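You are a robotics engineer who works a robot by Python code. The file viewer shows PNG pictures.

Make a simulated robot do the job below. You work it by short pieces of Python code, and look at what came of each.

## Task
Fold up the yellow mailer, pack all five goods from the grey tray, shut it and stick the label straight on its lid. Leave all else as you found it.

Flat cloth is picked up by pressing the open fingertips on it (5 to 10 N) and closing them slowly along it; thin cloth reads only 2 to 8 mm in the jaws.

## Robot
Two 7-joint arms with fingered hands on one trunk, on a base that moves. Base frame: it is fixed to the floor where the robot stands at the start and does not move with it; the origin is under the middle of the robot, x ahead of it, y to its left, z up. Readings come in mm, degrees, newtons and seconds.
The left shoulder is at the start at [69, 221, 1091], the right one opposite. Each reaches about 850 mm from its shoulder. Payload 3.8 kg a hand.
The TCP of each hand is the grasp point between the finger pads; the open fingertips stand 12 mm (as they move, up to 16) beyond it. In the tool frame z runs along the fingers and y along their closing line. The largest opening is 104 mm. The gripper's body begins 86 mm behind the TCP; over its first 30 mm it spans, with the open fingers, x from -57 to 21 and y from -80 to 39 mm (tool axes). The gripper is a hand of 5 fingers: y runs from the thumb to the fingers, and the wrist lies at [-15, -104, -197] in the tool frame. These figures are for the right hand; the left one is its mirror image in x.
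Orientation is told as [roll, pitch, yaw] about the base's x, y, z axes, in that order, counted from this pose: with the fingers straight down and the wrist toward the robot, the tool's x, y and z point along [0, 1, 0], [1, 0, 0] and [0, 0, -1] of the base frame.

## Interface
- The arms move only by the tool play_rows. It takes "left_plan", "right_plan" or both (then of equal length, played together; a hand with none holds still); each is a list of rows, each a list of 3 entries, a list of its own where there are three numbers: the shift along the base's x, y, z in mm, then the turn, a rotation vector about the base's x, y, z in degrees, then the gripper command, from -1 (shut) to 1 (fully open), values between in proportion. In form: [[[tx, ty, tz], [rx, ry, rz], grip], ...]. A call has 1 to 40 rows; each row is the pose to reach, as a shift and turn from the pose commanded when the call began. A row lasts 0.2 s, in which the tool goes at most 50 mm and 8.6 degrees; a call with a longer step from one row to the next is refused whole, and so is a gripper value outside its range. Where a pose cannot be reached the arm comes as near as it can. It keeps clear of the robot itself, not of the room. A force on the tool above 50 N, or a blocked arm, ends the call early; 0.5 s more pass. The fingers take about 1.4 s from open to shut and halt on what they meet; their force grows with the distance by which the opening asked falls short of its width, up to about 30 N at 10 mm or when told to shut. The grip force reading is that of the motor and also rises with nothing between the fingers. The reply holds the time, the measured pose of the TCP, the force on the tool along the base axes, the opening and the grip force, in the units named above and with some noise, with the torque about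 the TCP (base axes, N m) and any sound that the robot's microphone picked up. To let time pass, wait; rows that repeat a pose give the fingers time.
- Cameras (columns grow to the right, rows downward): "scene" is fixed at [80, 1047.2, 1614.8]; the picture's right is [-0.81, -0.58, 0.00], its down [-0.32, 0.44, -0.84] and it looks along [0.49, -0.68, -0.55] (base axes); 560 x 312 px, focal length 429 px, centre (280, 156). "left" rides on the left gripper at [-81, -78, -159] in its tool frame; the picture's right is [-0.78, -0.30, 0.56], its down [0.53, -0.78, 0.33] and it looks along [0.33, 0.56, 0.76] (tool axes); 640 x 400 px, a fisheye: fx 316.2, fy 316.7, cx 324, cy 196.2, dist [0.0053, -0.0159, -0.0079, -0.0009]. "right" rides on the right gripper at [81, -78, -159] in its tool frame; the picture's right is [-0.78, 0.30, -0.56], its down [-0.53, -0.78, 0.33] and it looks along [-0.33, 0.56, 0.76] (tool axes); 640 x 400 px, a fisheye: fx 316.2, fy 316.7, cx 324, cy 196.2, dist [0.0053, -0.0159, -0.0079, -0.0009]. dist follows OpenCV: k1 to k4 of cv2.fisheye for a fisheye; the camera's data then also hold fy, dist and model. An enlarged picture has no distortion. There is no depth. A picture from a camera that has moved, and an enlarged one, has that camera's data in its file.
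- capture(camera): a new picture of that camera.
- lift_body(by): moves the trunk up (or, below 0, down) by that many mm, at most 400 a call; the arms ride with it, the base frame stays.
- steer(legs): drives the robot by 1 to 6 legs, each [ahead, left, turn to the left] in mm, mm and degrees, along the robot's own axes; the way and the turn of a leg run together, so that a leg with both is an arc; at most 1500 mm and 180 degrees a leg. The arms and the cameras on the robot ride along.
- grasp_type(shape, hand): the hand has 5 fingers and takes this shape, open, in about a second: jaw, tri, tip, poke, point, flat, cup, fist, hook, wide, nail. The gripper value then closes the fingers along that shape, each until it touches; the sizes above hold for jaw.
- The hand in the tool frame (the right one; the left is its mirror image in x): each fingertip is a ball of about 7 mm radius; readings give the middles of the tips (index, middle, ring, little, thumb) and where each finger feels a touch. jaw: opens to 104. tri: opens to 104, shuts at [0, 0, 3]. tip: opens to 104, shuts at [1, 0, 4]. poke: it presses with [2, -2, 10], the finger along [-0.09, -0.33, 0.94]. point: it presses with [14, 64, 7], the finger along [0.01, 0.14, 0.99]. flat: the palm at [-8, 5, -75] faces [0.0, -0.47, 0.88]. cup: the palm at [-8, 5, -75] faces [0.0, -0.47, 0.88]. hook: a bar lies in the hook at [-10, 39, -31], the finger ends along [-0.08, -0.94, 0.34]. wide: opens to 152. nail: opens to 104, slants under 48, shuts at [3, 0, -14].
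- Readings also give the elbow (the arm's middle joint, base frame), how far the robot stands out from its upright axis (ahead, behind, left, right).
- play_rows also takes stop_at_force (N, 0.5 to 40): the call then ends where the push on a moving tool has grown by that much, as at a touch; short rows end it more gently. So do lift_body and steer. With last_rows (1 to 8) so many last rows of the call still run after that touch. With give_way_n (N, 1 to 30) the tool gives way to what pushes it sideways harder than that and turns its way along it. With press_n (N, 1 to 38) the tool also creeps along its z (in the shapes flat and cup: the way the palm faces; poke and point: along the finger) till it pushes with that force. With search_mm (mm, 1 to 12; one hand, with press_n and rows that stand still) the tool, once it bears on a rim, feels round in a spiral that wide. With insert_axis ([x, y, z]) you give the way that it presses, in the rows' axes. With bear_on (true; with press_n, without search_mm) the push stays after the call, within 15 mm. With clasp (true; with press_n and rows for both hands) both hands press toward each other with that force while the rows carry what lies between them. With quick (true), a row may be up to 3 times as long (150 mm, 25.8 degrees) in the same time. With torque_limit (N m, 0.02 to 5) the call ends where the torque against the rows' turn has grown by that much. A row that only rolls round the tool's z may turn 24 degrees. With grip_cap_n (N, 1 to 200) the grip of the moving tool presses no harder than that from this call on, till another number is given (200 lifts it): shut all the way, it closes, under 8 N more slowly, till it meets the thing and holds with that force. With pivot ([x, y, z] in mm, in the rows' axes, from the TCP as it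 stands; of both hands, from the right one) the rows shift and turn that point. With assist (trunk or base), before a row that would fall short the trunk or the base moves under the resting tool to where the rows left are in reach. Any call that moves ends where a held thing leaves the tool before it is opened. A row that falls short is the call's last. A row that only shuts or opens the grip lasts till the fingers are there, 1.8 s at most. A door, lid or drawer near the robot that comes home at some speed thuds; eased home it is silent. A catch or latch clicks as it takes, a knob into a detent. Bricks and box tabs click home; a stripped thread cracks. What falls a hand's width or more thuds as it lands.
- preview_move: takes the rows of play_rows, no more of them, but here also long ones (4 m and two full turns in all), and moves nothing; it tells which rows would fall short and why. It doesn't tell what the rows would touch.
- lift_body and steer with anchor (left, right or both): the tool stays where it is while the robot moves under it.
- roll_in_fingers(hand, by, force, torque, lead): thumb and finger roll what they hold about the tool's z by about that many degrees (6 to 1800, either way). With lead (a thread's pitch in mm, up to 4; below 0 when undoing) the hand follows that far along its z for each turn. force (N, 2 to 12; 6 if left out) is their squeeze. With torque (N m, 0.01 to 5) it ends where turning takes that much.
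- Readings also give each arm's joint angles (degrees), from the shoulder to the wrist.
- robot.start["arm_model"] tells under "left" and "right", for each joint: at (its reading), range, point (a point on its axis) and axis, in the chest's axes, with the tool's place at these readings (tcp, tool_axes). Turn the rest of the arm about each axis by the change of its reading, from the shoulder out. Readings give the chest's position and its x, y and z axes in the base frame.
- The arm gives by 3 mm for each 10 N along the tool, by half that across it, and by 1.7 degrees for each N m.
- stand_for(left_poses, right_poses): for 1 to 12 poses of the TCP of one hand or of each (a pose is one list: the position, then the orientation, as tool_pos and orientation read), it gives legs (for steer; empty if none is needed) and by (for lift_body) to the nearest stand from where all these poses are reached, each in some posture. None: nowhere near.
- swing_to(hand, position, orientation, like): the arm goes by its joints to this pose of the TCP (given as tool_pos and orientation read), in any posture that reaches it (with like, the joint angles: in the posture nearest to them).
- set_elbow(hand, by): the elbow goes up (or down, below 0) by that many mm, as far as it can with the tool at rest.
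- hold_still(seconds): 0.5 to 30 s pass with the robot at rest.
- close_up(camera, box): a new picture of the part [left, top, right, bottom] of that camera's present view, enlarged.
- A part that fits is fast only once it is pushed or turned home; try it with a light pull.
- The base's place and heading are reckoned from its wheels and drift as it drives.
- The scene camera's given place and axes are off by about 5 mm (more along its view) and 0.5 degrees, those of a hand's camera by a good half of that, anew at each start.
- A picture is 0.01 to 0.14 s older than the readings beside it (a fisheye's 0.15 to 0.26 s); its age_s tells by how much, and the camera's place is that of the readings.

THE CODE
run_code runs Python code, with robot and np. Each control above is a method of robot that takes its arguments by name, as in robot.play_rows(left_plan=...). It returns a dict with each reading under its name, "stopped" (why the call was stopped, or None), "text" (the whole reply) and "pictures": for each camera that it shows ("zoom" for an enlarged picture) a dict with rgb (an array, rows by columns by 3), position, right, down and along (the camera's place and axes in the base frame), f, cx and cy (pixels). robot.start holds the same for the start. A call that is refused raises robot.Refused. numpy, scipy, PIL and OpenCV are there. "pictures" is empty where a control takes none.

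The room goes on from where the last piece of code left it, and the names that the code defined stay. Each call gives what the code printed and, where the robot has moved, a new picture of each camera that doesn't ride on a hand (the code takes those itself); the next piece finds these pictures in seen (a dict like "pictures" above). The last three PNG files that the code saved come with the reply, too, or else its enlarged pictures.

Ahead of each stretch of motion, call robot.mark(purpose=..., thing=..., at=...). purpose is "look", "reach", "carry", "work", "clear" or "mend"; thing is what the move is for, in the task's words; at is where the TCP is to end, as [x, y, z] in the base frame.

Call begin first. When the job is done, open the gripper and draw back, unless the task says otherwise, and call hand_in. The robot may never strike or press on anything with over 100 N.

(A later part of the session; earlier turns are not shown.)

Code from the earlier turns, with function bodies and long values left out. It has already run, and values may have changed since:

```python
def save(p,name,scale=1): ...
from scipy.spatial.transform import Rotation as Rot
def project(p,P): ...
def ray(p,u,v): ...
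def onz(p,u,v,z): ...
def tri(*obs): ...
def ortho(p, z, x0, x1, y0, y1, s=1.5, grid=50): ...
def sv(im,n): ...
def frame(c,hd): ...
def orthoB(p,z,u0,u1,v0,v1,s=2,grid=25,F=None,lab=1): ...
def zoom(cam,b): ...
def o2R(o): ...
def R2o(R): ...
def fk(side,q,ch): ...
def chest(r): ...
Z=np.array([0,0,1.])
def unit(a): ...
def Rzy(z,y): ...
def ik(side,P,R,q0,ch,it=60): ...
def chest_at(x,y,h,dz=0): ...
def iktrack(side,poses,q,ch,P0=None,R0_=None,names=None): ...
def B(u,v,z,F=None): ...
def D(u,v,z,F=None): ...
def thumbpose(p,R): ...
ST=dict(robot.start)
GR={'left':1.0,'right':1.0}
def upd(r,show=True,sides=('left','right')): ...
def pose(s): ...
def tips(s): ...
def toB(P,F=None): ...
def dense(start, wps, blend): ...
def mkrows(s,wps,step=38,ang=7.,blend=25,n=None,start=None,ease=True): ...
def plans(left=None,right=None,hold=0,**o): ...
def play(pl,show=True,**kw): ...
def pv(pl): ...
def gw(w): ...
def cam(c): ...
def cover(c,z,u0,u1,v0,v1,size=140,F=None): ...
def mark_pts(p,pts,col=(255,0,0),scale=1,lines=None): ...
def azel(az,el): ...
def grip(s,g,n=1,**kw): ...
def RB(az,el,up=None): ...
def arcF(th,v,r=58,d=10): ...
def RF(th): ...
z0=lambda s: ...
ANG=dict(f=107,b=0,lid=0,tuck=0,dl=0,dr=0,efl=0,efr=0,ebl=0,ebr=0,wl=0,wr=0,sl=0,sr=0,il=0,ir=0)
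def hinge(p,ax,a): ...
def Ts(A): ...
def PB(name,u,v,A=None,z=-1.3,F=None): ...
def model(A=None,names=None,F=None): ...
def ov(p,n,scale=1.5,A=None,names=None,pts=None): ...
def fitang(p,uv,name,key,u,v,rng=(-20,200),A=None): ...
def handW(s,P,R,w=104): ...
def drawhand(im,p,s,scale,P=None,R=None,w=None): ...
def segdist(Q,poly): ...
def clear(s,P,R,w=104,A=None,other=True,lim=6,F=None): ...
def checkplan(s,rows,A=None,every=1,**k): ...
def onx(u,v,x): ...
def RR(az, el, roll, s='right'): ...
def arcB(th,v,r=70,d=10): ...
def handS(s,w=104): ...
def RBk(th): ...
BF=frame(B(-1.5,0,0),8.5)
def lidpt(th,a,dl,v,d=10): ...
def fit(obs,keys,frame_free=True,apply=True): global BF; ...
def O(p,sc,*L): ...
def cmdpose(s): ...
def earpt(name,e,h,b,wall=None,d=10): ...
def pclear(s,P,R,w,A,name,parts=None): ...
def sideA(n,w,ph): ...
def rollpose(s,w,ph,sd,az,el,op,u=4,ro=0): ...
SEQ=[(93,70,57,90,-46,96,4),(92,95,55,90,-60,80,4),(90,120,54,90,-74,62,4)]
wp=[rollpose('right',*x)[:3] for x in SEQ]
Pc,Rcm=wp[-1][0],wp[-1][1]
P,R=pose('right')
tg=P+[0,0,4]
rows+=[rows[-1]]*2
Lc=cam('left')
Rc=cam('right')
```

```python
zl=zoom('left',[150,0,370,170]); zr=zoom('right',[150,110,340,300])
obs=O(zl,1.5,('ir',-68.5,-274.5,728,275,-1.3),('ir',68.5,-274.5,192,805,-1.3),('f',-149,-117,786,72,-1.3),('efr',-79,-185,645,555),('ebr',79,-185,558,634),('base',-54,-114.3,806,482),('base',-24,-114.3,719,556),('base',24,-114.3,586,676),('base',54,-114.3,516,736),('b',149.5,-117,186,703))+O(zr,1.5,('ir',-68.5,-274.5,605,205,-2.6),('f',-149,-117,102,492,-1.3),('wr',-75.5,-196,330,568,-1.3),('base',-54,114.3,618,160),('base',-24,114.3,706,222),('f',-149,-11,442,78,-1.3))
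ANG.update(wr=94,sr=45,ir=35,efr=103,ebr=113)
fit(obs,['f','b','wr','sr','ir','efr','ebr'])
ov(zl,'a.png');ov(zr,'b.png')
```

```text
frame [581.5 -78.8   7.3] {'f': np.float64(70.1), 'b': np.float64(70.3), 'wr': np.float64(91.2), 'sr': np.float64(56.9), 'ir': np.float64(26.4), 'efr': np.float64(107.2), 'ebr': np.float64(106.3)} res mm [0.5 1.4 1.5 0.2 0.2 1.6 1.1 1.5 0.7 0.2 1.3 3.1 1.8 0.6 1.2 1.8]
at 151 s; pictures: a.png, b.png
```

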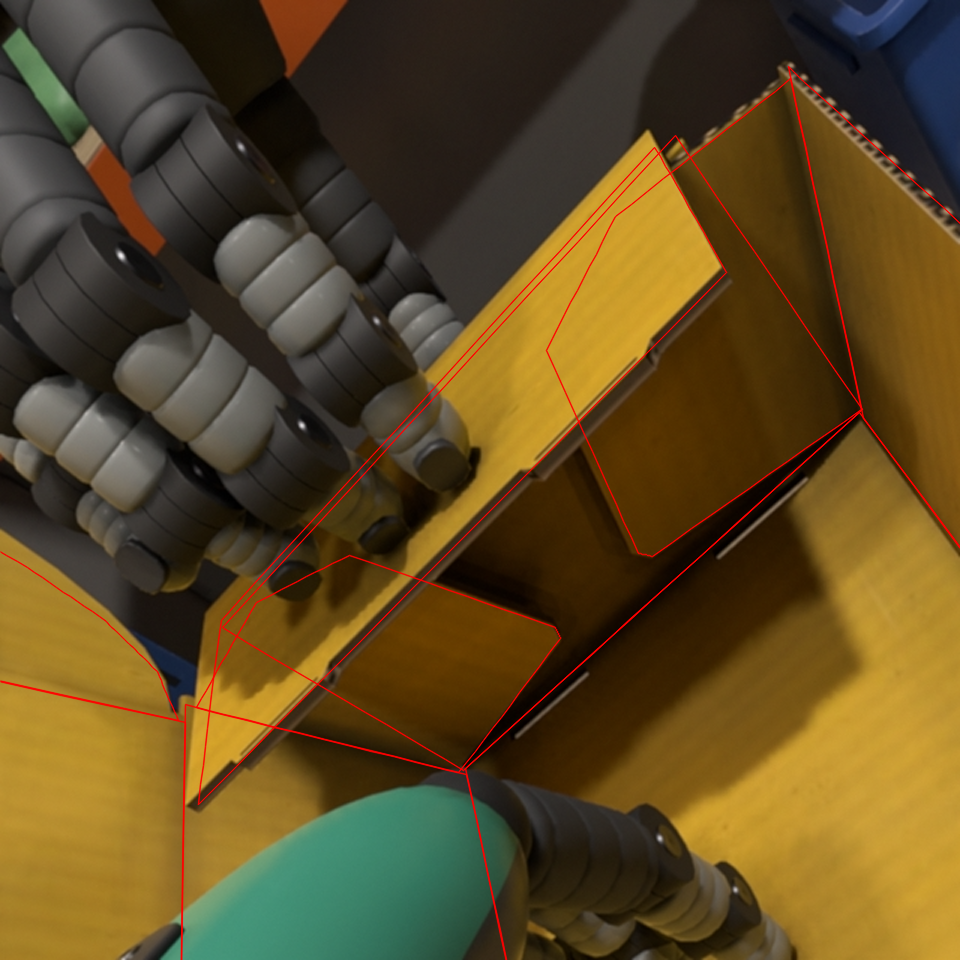

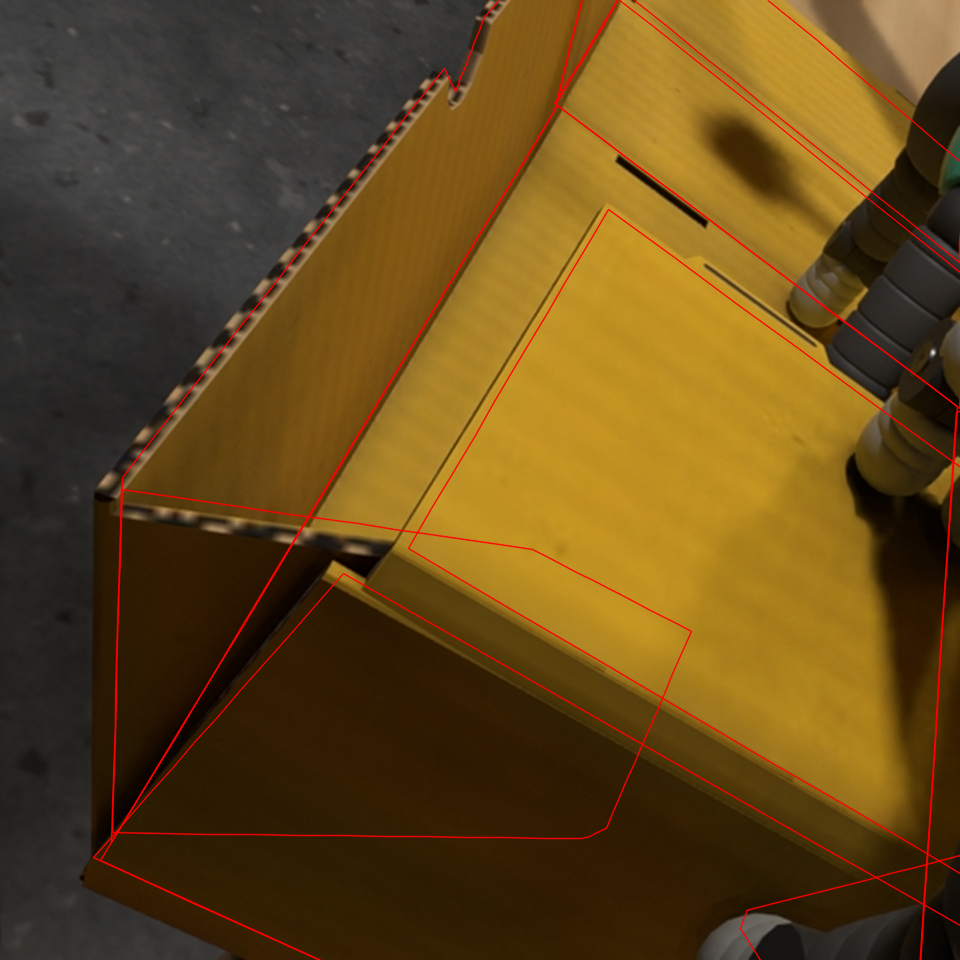

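```python
def tilt(R,axis,deg): return Rot.from_rotvec(unit(axis)*deg,degrees=True).as_matrix()@R
def sideA(n,w,ph,**k):
    A=dict(ANG); A['w'+n]=w; A['s'+n]=min(ph*.55,90) if ph<170 else ph/2; A['i'+n]=ph-A['s'+n]; A.update(k); return A
def crossR(s,az,el,tl):
    # hand s works the wall on the other side; tl leans its top away from that wall
    sg=1 if s=='left' else -1
    a=-sg*az; R=Rzy(azel(a+np.degrees(np.arctan2(BF[1][1],BF[1][0])),el),D(np.cos(np.radians(a)),np.sin(np.radians(a)),0))
    return tilt(R,BF[1],-sg*tl)
def crosspose(s,w,ph,sd,f,az,el,tl,op,gap=0.3,fgap=0.):
    n='r' if s=='left' else 'l'; sg=1 if n=='l' else -1
    A=sideA(n,w,ph,f=f); R=crossR(s,az,el,tl); ref=np.array([6*sg,op/2+7,4])
    T=Ts(A)['i'+n]; p0=PB('i'+n,-30,sg*(202+sd),A); nrm=PB('i'+n,-30,sg*(202+sd),A,z=-2.3)-p0
    du=-45.; d=25.
    for _ in range(3):
        d=35
        while d>3 and pclear(s,p0+nrm*d+du*BF[1]-R@ref,R,op,A,'i'+n,('i','m','r','l'))>gap: d-=.25
        du=-60
        while du<60 and pclear(s,p0+nrm*d+du*BF[1]-R@ref,R,op,A,'f',('th',))>fgap: du+=.25
    return p0+nrm*d+du*BF[1]-R@ref,R,gw(op),A
def hsR(s,az,el,ro): return RR(az if s=='right' else -az,el,ro,s)
Rh=hsR('right',102,-15,90)
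def supportpose(s,R,b,w,z=45,op=104,gap=0.,wgap=0.):
    n=s[0]; sg=1 if n=='l' else -1; A=dict(ANG,b=b); A['w'+n]=w
    th=np.array([0,-op/2-6,2]); u,v=0.,sg*150.
    for _ in range(3):
        u=25
        while u>-70 and pclear(s,B(u,sg*131 if _==0 else v,z)-R@th,R,op,A,'b',('i','m','r','l'))>gap: u-=.25
        v=sg*150.
        while abs(v)>110 and pclear(s,B(u,v,z)-R@th,R,op,A,'w'+n,('th',))>wgap: v-=sg*.25
    return B(u,v,z)-R@th,R,gw(op),A
for b in (70,80,90):
    P,R,g,A=supportpose('right',Rh,b,90); A.update(ebr=90); print(b,toB(P+R@np.array([0,-58,2])),toB(P+R@np.array([6,58,4])),clear('right',P,R,104,A,other=False,lim=10))
SUP=supportpose('right',Rh,90,90)
Pr,Rr_=pose('right')
for x in [(91,83,52,70,30,-62,0,64),(91,83,52,89,30,-62,0,64),(90,70,54,89,30,-58,0,64),(90,100,52,89,30,-70,0,64),(90,125,50,89,30,-80,5,62),(90,150,50,89,30,-88,12,60),(90,178,50,89,30,-90,18,60)]:
    P,R,g,A=crosspose('left',*x); A.update(efr=90,ebr=90,b=90)
    oth=(Pr+22*BF[1],Rr_,64) if x[3]==70 else (SUP[0],Rh,104)
    print(x[:4],'idx',toB(P+R@np.array([-6,x[-1]/2+7,4])),'th',toB(P+R@np.array([0,-x[-1]/2-7,2])),'wr',np.round(P+R@np.array([15,-104,-197])),clear('left',P,R,x[-1],A,other=oth,lim=8))
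```

```text
70 [ -10.2 -129.3   45. ] [ 102.5 -101.7   50.3] ['b:i1 -0', 'lid:i1 6', 'dr:i2 3', 'ebr:i1 -0', 'wr:th0 -0']
80 [ -21.3 -129.2   45. ] [  91.5 -101.7   50.3] ['b:i0 -0', 'lid:i1 9', 'dr:i2 7', 'ebr:i1 0', 'wr:th0 -0']
90 [ -30.5 -129.3   45. ] [  82.2 -101.7   50.3] ['b:i0 -0', 'dr:i2 10', 'ebr:i1 1', 'wr:th0 -0']
(91, 83, 52, 70) idx [-49.3 -63.7  94.7] th [-106.7  -23.6   59.8] wr [ 345.  -44. 1059.] ['f:th0 -0', 'ir:m0 0']
(91, 83, 52, 89) idx [-27.5 -63.7  94.7] th [-85.  -23.6  59.8] wr [ 367.  -41. 1059.] ['f:th0 -0', 'ir:m0 0']
(90, 70, 54, 89) idx [-30.  -70.3 111. ] th [-85.2 -31.5  71.4] wr [ 359.  -45. 1059.] ['f:th0 -0', 'ir:m0 0']
(90, 100, 52, 89) idx [-23.7 -62.3  78. ] th [-84.8 -20.1  53.2] wr [ 387.  -46. 1071.] ['f:th0 -0', 'ir:i0 0']
(90, 125, 50, 89) idx [-22.5 -68.3  55.6] th [-84.6 -26.6  40.7] wr [ 413.  -48. 1072.] ['f:th0 -0', 'ir:i0 0']
(90, 150, 50, 89) idx [-30.  -81.3  36.7] th [-91.1 -40.1  27.3] wr [ 429.  -48. 1063.] ['f:th2 -0', 'ir:i0 0']
(90, 178, 50, 89) idx [ -36.8 -103.3   25.1] th [-97.8 -62.5  14. ] wr [ 429.  -55. 1042.] ['f:th3 -0', 'efr:i0 5', 'wr:i0 8', 'ir:i0 0', 'HAND:i1-th0 11']
at 151 s; pictures: none, as the robot has not moved
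```

```python
OPS=74
SUP=supportpose('right',Rh,90,90,op=OPS); print(toB(SUP[0]+Rh@np.array([0,-OPS/2-6,2])),clear('right',SUP[0],Rh,OPS,dict(SUP[3],ebr=90),other=False,lim=10))
P,R,g,A=crosspose('left',90,178,50,89,30,-90,18,60); print(clear('left',P,R,60,A,other=(SUP[0],Rh,OPS)))
H0=crosspose('left',91,83,52,70,30,-62,0,64,gap=3,fgap=4)
Pl,Rl_=pose('left')
wpL=[(Pl+[0,0,25]+8*BF[2],Rl_,gw(80)),(B(-8,45,118),crossR('left',72,-84,0),gw(72)),(H0[0]+D(4,25,42),crossR('left',38,-66,0),gw(66)),(H0[0]+D(0,3,18),H0[1],gw(64)),(H0[0],H0[1],gw(64))]
def cmdpose(s,k=.45):
    P,R=pose(s); F=np.array(ST.get(s+'_mean force',ST[s+'_wrist_force']) if False else ST[s+'_wrist_force'])
    if np.linalg.norm(F)<2.5: return P,R
    z=R[:,2]; Fa=z*(F@z); return P-k*Fa-.2*(F-Fa),R
rowsL=mkrows('left',wpL,step=30,blend=20,start=cmdpose('left'))
print(robot.preview_move(left_plan=rowsL)['text'])
checkplan('left',mkrows('left',wpL,step=30,blend=20),other=(Pr+22*BF[1],Rr_,64),lim=8)
q=iktrack('left',[w[:2] for w in wpL],ST['left_joint angles'],chest(ST))
```

```text
[  -1.2 -129.    45. ] ['b:i0 -0', 'ebr:m0 2', 'wr:th0 -0']
['f:th3 -0', 'efr:i1 -8', 'ir:i0 0', 'HAND:i1-th0 26']
every row is in reach
left fingertips at the last pose, as now bent (base frame): [[542.0, -151.0, 953.0], [550.0, -134.0, 954.0], [556.0, -120.0, 957.0], [556.0, -102.0, 970.0], [465.0, -110.0, 909.0]]
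 row 11 ['f:th0 5']
 row 12 ['f:th0 4', 'ir:m0 5']
0 q [ 68.  11. -50.  93.  73. -85. -28.] err 0 0 elb [384. 310. 945.] wr [ 588.   92. 1085.]
1 q [ 71.  11. -47. 106.  64. -86.   0.] err 0 0 elb [392. 311. 961.] wr [ 528.   84. 1157.]
2 q [ 65.   4. -65. 128.  14. -93.  48.] err 0 0 elb [381. 267. 927.] wr [ 362.   -2. 1116.]
3 q [ 64.  -0. -74. 124.  -1. -95.  57.] err 0 0 elb [377. 244. 918.] wr [ 339.  -41. 1079.]
4 q [ 63.   1. -77. 124.  -3. -93.  59.] err 0 0 elb [372. 248. 912.] wr [ 340.  -44. 1061.]
at 151 s; pictures: scene
```

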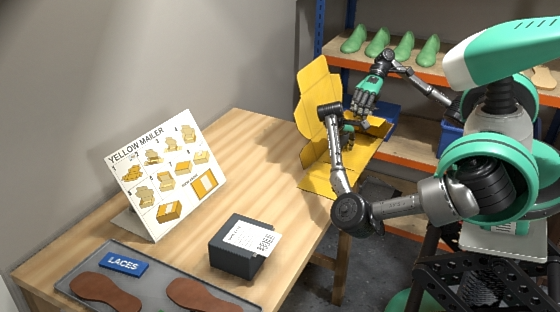

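```python
robot.mark(purpose='mend',thing='yellow mailer right side wall',at=H0[0].tolist())
d=22*BF[1]
r=play({'right_plan':[[(d*k).tolist(),[0,0,0],GR['right']] for k in (.25,.65,1)]},show=False)
r=play({'left_plan':rowsL}); print(toB(tips('left')),toB(tips('right')))
Lc=cam('left');Rc=cam('right'); ov(Rc,'a.png'); ov(Lc,'b.png')
```

```text
t 155.3 stopped: None | left joints allow a turn about the tool's z of: [250.0, -30.0]
  L [502.6, -127.5, 934.7] [-0.5, -27.4, -22.8] F [-0.4, -1.2, -0.7] w 64.9 g 0.0 elb [381. 254. 922.] q [65, 2, -77, 125, 0, -93, 61]
  R [610.1, -171.7, 934.8] [-1.9, -20.1, 97.3] F [1.1, -0.4, 2.9] w 66.0 g 0.0 elb [ 351. -401.  936.] q [39, 50, -2, 98, 109, -97, -60]
     right_touch [None, [-7.3, 40.3, 11.8], None, None, None]
[[ -56.8  -62.    95.2]
 [ -47.9  -46.9   95.3]
 [ -40.   -33.6  100.2]
 [ -36.   -16.1  110.7]
 [-113.6  -21.8   60.5]] [[  11.3  -56.7   90.8]
 [  27.7  -57.4   91.9]
 [  44.9  -57.7   96. ]
 [  59.3  -61.2  108.4]
 [  17.1 -133.2   65.4]]
at 155 s; pictures: scene, a.png, b.png
```

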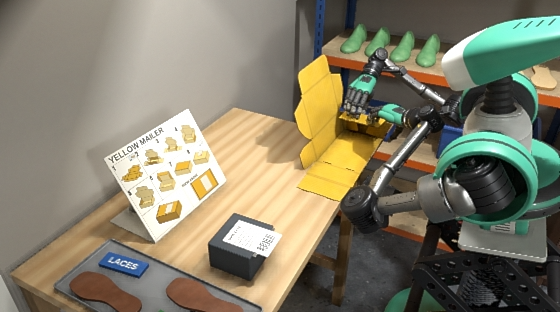

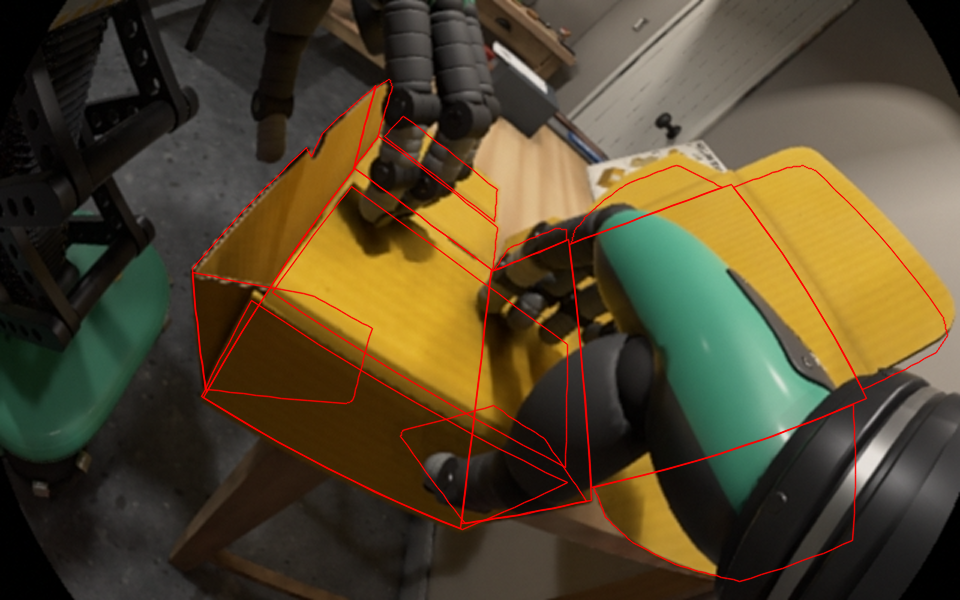

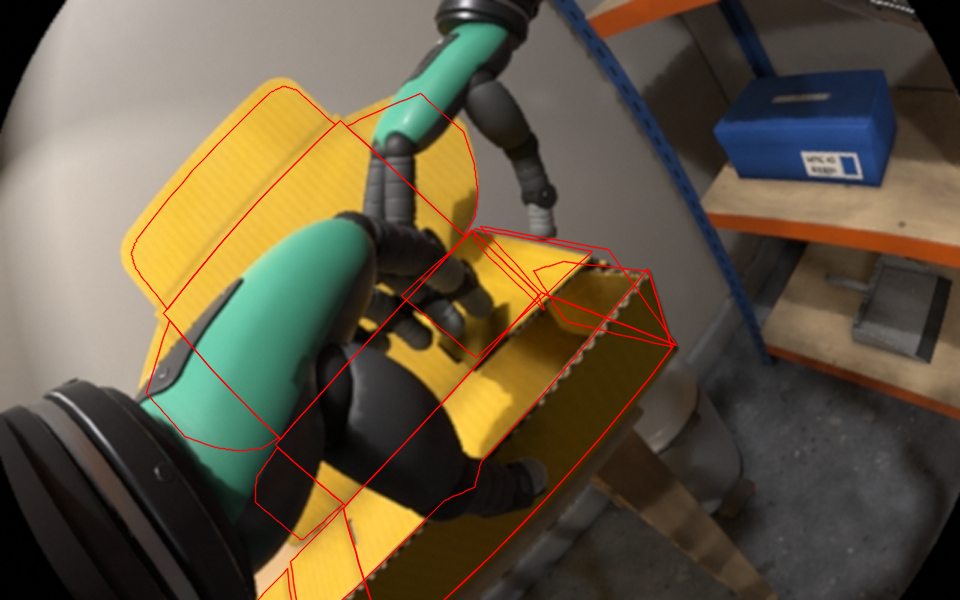

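```python
d=7*BF[1]-6*Z
r=play({'left_plan':[[(d*k).tolist(),[0,0,0],GR['left']] for k in (.5,1,1,1)]}); print(toB(tips('left')))
Pr,Rr_=pose('right')
S0p=supportpose('right',Rh,70,92,op=OPS,gap=6,wgap=5)
wpR=[(Pr+D(0,-14,16),Rr_,gw(72)),(B(35,-200,105),hsR('right',94,-45,35),gw(OPS)),(S0p[0]+D(6,-62,22),hsR('right',100,-22,82),gw(OPS)),(S0p[0]+D(2,-25,5),Rh),(S0p[0],Rh)]
pl=plans(right=wpR,step=30,blend=20); pv(pl); checkplan('right',pl['right_plan'],lim=8)
```

```text
t 156.2 stopped: None | left joints allow a turn about the tool's z of: [250.0, -40.0]
  L [511.4, -126.4, 930.1] [-0.8, -27.4, -23.0] F [-0.6, 0.3, 1.7] w 65.0 g 0.0 elb [379. 257. 917.] q [64, 3, -77, 124, 0, -91, 61]
     left_mean force [-0.51, -0.75, 1.0]
     left_touch [None, [14.3, 38.9, 12.2], None, None, None]
  R [609.8, -171.7, 934.6] [-1.9, -20.1, 97.3] F [-0.3, 0.1, 3.0] w 65.7 g 0.0 elb [ 351. -401.  936.] q [39, 50, -2, 98, 109, -97, -60]
     right_mean force [0.19, 0.52, 2.75]
     right_touch [None, [-6.9, 39.7, 11.8], None, None, None]
[[ -48.   -62.2   90.6]
 [ -39.1  -47.1   90.6]
 [ -31.1  -33.8   95.4]
 [ -26.9  -16.3  105.9]
 [-104.7  -21.8   55.9]]
rows 17 every row is in reach
right fingertips at the last pose, as now bent (base frame): [[699.0, -177.0, 903.0], [701.0, -181.0, 887.0], [704.0, -188.0, 871.0], [711.0, -202.0, 860.0], [624.0, -206.0, 898.0]]
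 row 16 ['b:i0 6', 'ebr:i0 7', 'wr:th0 4']
at 156 s; pictures: scene
```

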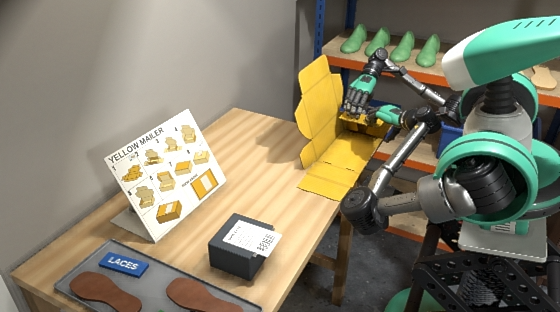

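```python
robot.mark(purpose='reach',thing='yellow mailer back wall',at=S0p[0].tolist())
pl['left_plan']=[[[0,0,-1.2],[0,0,0],GR['left']]]*len(pl['right_plan'])
r=play(pl); print(toB(tips('left')),toB(tips('right')))
Lc=cam('left');Rc=cam('right'); ov(Rc,'a.png'); ov(Lc,'b.png')
```

```text
t 160.8 stopped: None | left joints allow a turn about the tool's z of: [250.0, -40.0] / right joints allow a turn about the tool's z of: [120.0, -70.0]
  L [510.9, -128.7, 928.0] [-0.7, -27.4, -23.0] F [-0.4, 0.0, 3.5] w 64.9 g 0.1 elb [381. 258. 917.] q [65, 3, -78, 124, 0, -91, 61]
     left_touch [None, [15.6, 39.0, 11.2], None, None, None]
  R [662.9, -195.7, 897.9] [75.1, 0.0, 19.5] F [-0.3, -0.2, -0.1] w 73.8 g 0.0 elb [ 303. -410.  908.] q [21, 49, 3, 85, 122, -71, 4]
[[ -48.8  -64.4   88.5]
 [ -40.5  -49.6   89.8]
 [ -31.9  -36.    93.4]
 [ -27.7  -18.5  103.9]
 [-105.5  -24.    53.8]] [[ 107.3 -111.7   49.6]
 [ 107.5 -116.3   32. ]
 [ 111.  -124.2   17. ]
 [ 114.6 -140.     6.1]
 [  21.5 -132.8   43.1]]
at 161 s; pictures: scene, a.png, b.png
```

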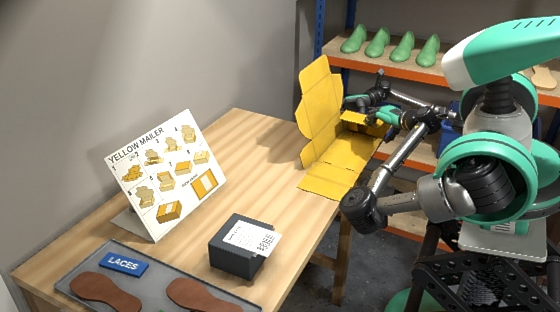

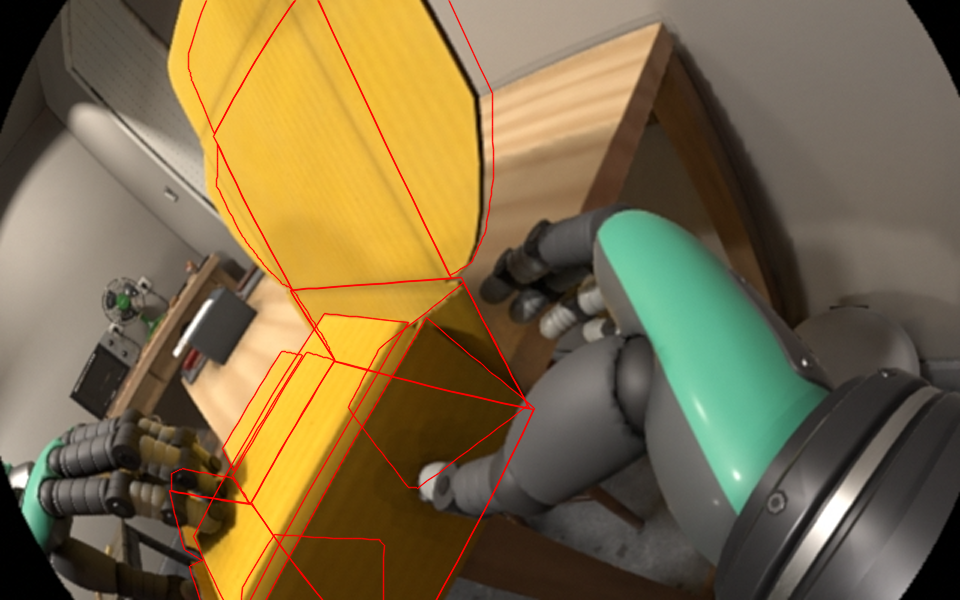

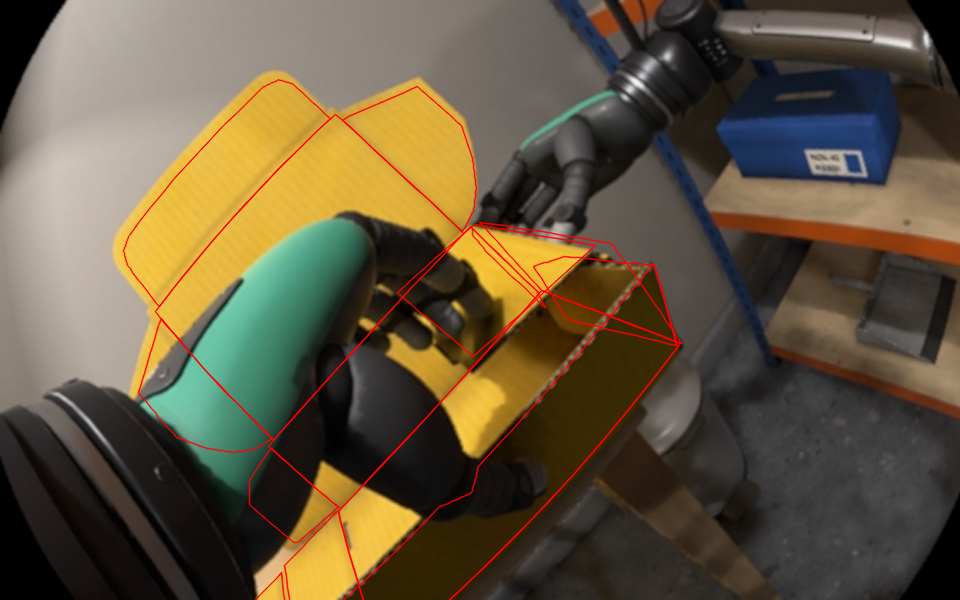

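```python
Rh=hsR('right',107,-15,90)
SUP=supportpose('right',Rh,89,90,op=OPS,gap=.5,wgap=1)
L1p=crosspose('left',90,84,54,89,30,-62,0,64,gap=0,fgap=.5)
print(toB(SUP[0]+Rh@np.array([0,-OPS/2-6,2])),toB(SUP[0]+Rh@np.array([6,OPS/2+6,4])),clear('right',SUP[0],Rh,OPS,dict(SUP[3],ebr=90),other=False,lim=10))
Pr,Rr_=pose('right'); Pl,Rl_=pose('left')
pl=plans(left=[L1p[:3]],right=[(Pr+(SUP[0]-Pr)*.2+D(0,2,0),Rh),(SUP[0],Rh)],step=5,blend=3,hold=2)
robot.mark(purpose='work',thing='yellow mailer front and back walls',at=L1p[0].tolist())
r=play(pl,stop_at_force=9); print(toB(tips('left')),toB(tips('right')))
ANG.update(f=89,b=89,wr=90,efr=90,ebr=90)
Lc=cam('left');Rc=cam('right'); ov(Rc,'a.png'); ov(Lc,'b.png'); save(zoom('scene',[290,70,410,200]),'c.png',2)
```

```text
[   2.5 -130.    45. ] [  83.7 -101.5   50.3] ['b:i0 0', 'ebr:th0 4', 'wr:th0 1']
t 163.0 stopped: None | left joints allow a turn about the tool's z of: [240.0, -40.0] / right joints allow a turn about the tool's z of: [120.0, -70.0]
  L [530.7, -123.9, 933.2] [0.0, -27.8, -22.7] F [-1.1, -0.3, 0.0] w 64.2 g 0.0 elb [383. 263. 926.] q [66, 3, -76, 122, 1, -90, 60]
     left_mean force [-1.0, -0.04, 0.45]
     left_touch [None, [15.2, 39.0, 12.3], None, None, [3.0, -34.9, 5.5]]
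  R [641.1, -190.9, 900.3] [75.1, -0.1, 24.3] F [1.0, -0.2, 1.4] w 73.0 g 0.1 elb [ 297. -413.  909.] q [20, 49, 3, 87, 124, -75, 3]
     right_mean force [0.71, -0.16, 0.46]
     right_touch [[6.0, 37.4, 5.7], None, None, None, None]
[[-28.4 -61.9  93.9]
 [-18.7 -47.5  95.7]
 [-11.9 -33.3  99.1]
 [ -8.1 -15.9 109.7]
 [-85.2 -21.9  58.8]] [[  84.9 -100.8   52. ]
 [  85.5 -105.3   34.5]
 [  89.7 -112.9   19.5]
 [  94.6 -128.3    8.6]
 [   1.1 -129.    45.4]]
at 163 s; pictures: scene, a.png, b.png, c.png
```

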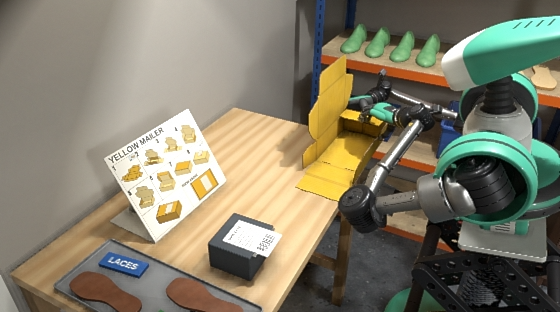

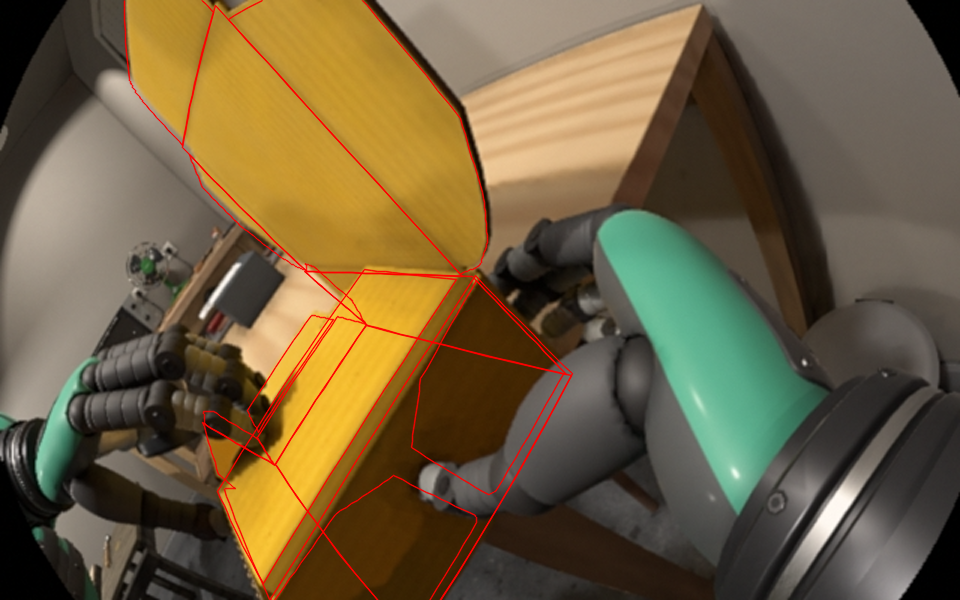

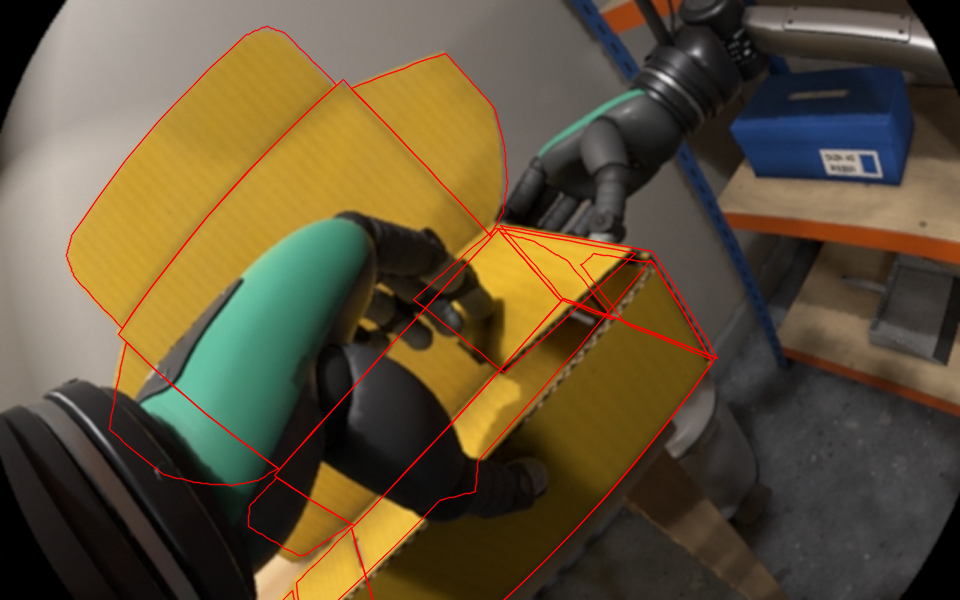

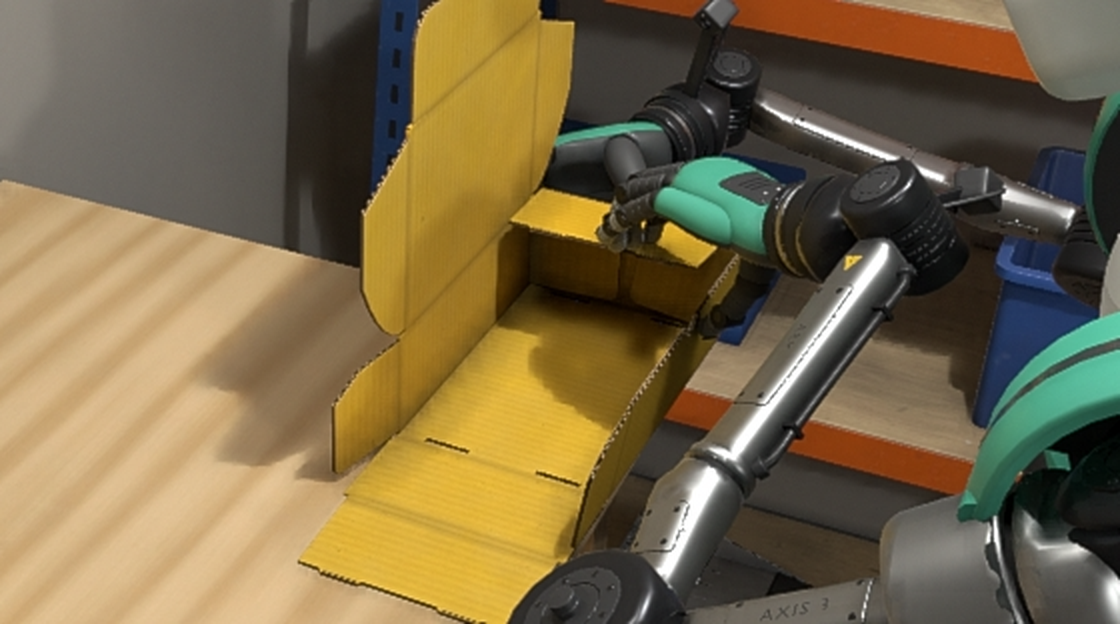

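```python
SEQ=[(90,100,53,88,30,-70,0,64),(90,118,51,88,30,-77,4,62),(90,136,50,88,30,-84,8,60),(90,155,50,88,30,-88,13,60)]
wp=[crosspose('left',*x)[:3] for x in SEQ]
robot.mark(purpose='work',thing='yellow mailer right inner wall',at=wp[-1][0].tolist())
r=play(plans(left=wp,step=9,blend=6,hold=1),stop_at_force=8); print(toB(tips('left')),toB(tips('right')))
ANG.update(sr=82,ir=73)
Lc=cam('left');Rc=cam('right'); ov(Rc,'a.png'); ov(Lc,'b.png'); save(zoom('scene',[290,70,410,200]),'c.png',2)
```

```text
t 165.9 stopped: stopped in row 8 (left hand): the force on the tool changed by as much as was asked; the commanded pose now lies on the row's line, as far along as the tool got | left joints allow a turn about the tool's z of: [170.0, -40.0] / stopped in row 8 (left hand): the force on the tool changed by as much as was asked; the commanded pose now lies on the row's line, as far along as the tool got
  L [531.8, -139.9, 891.4] [-10.1, -9.3, -21.4] F [0.6, 2.0, 2.7] w 60.6 g 0.0 elb [374. 242. 911.] q [62, -1, -68, 111, 19, -88, 57]
     left_touch [[-10.1, 39.2, 12.5], None, None, None, None]
  R [640.2, -191.8, 899.3] [75.1, 0.0, 24.4] F [0.6, -1.8, -0.1] w 76.7 g 0.2 elb [ 297. -413.  909.] q [20, 49, 3, 86, 124, -75, 3]
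     right_touch [None, None, None, None, [2.4, -45.0, 10.5]]
[[-29.  -77.3  41.4]
 [-19.2 -62.9  39.3]
 [-10.9 -49.6  38.7]
 [ -2.5 -32.8  47.7]
 [-89.9 -36.8  29.2]] [[  83.9 -101.5   51. ]
 [  84.5 -106.1   33.4]
 [  88.6 -113.6   18.4]
 [  93.5 -129.     7.5]
 [   0.4 -130.2   45.1]]
at 166 s; pictures: scene, a.png, b.png, c.png
```

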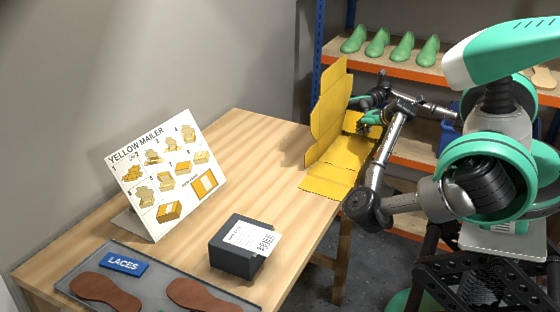

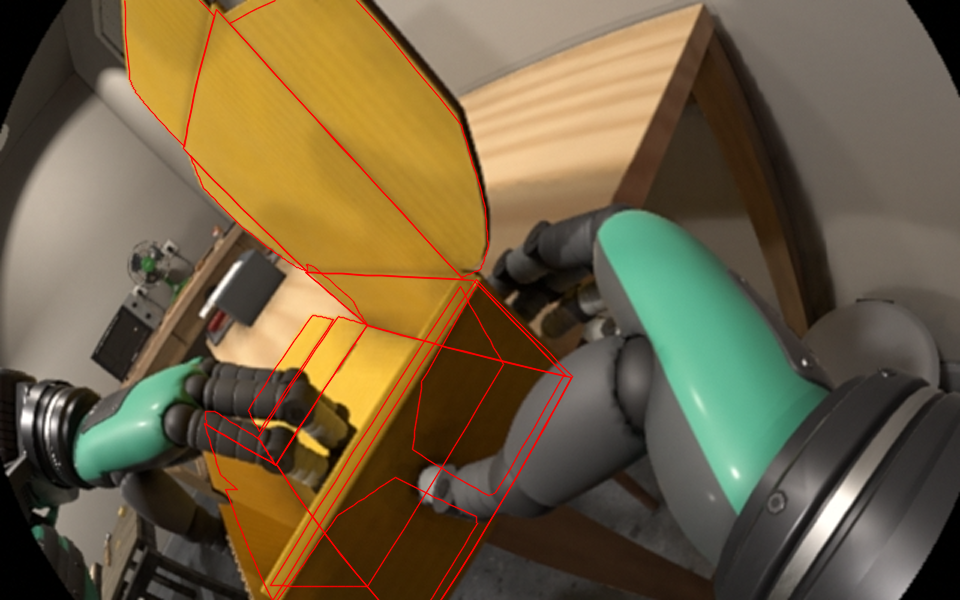

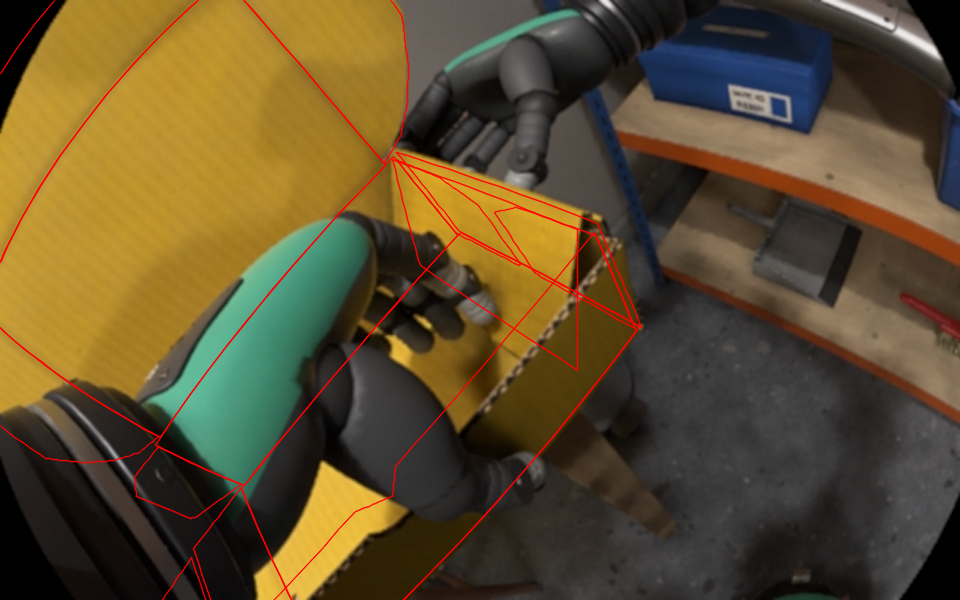

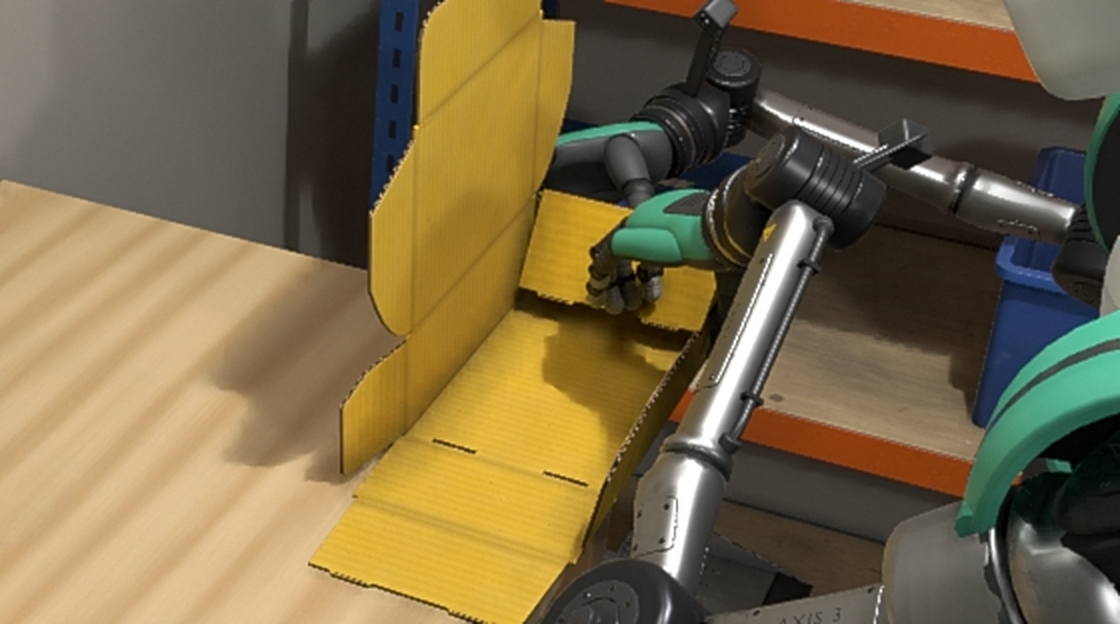

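```python
zl=zoom('left',[310,110,450,250]); zr=zoom('right',[120,270,250,400])
save(zl,'a.png',1.5); save(zr,'b.png',1.5); save(zoom('right',[260,140,380,260]),'c.png',1.5)
```

```text
at 166 s; pictures: a.png, b.png, c.png
```

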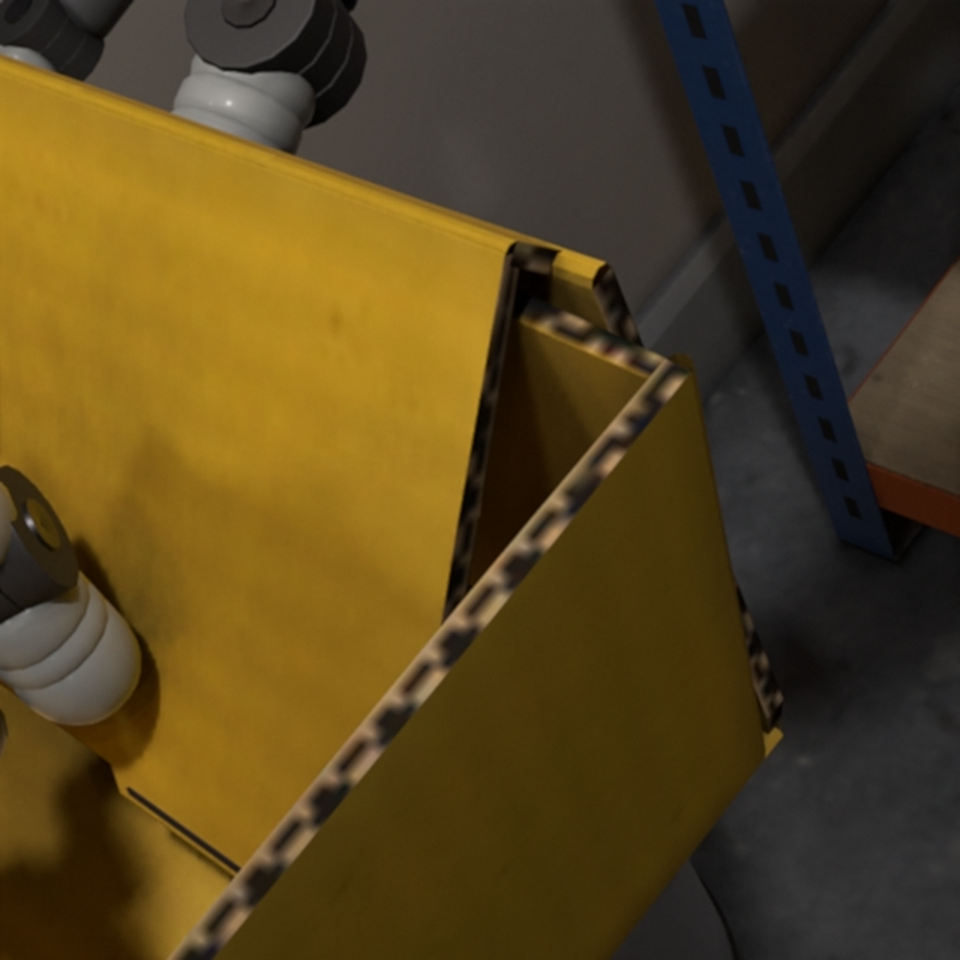

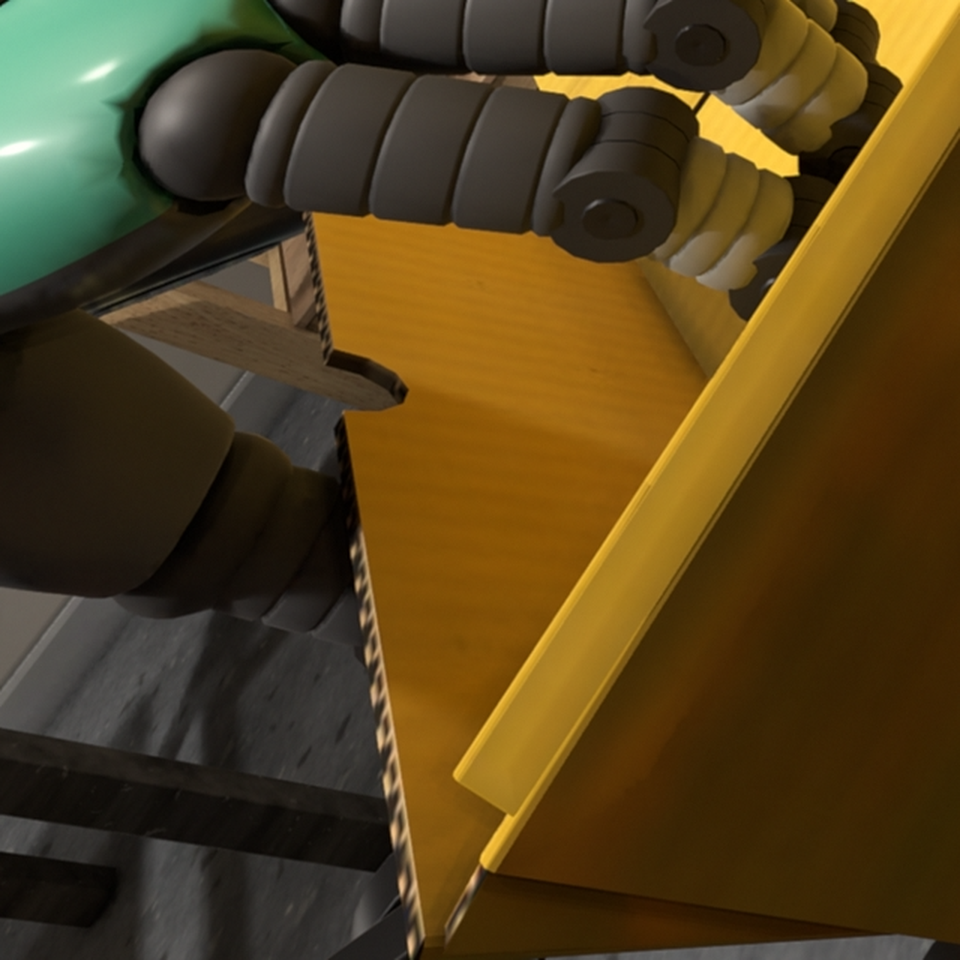

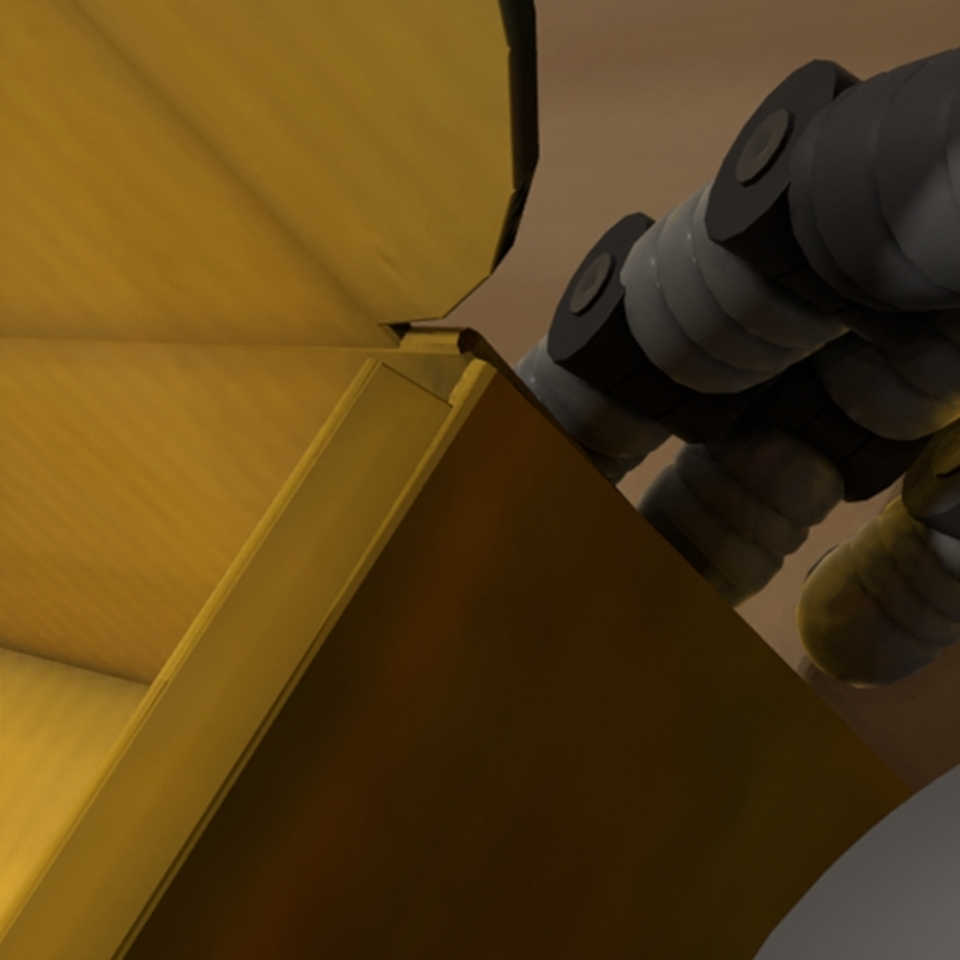

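```python
d=D(8,0,0)
r=play({'left_plan':[[(d*k).tolist(),[0,0,0],GR['left']] for k in (.3,.65,1,1,1)]},stop_at_force=6); print(toB(tips('left')),toB(tips('right')))
zl=zoom('left',[310,110,450,250]); save(zl,'a.png',1.5); save(zoom('scene',[290,70,410,200]),'c.png',2)
```

```text
t 167.2 stopped: None | left joints allow a turn about the tool's z of: [160.0, -90.0]
  L [538.4, -137.5, 891.9] [-10.4, -8.9, -21.3] F [-2.9, 2.4, 1.6] w 60.2 g 0.0 elb [375. 243. 911.] q [62, 0, -67, 110, 20, -87, 56]
     left_mean force [-2.96, 2.13, 0.99]
     left_touch [[-9.4, 39.8, 11.9], None, None, None, [2.5, -33.3, 2.3]]
  R [642.5, -193.2, 900.0] [75.1, -0.1, 24.3] F [3.5, -1.2, 0.9] w 65.8 g 0.6 elb [ 300. -412.  909.] q [20, 49, 3, 86, 124, -75, 3]
     right_mean force [2.99, -1.66, -0.17]
     right_touch [[7.0, 34.8, 5.5], [-11.0, 34.0, 6.2], None, None, [2.5, -41.5, 10.8]]
[[-20.7 -76.2  40.7]
 [-12.3 -61.3  39.5]
 [ -4.1 -48.   38.8]
 [  4.4 -31.2  47.8]
 [-83.5 -34.9  29.3]] [[  84.4 -104.3   51.9]
 [  83.4 -109.1   34.8]
 [  83.9 -116.6   19.6]
 [  87.6 -131.7    7.7]
 [   6.1 -130.5   45.1]]
at 167 s; pictures: scene, a.png, c.png
```

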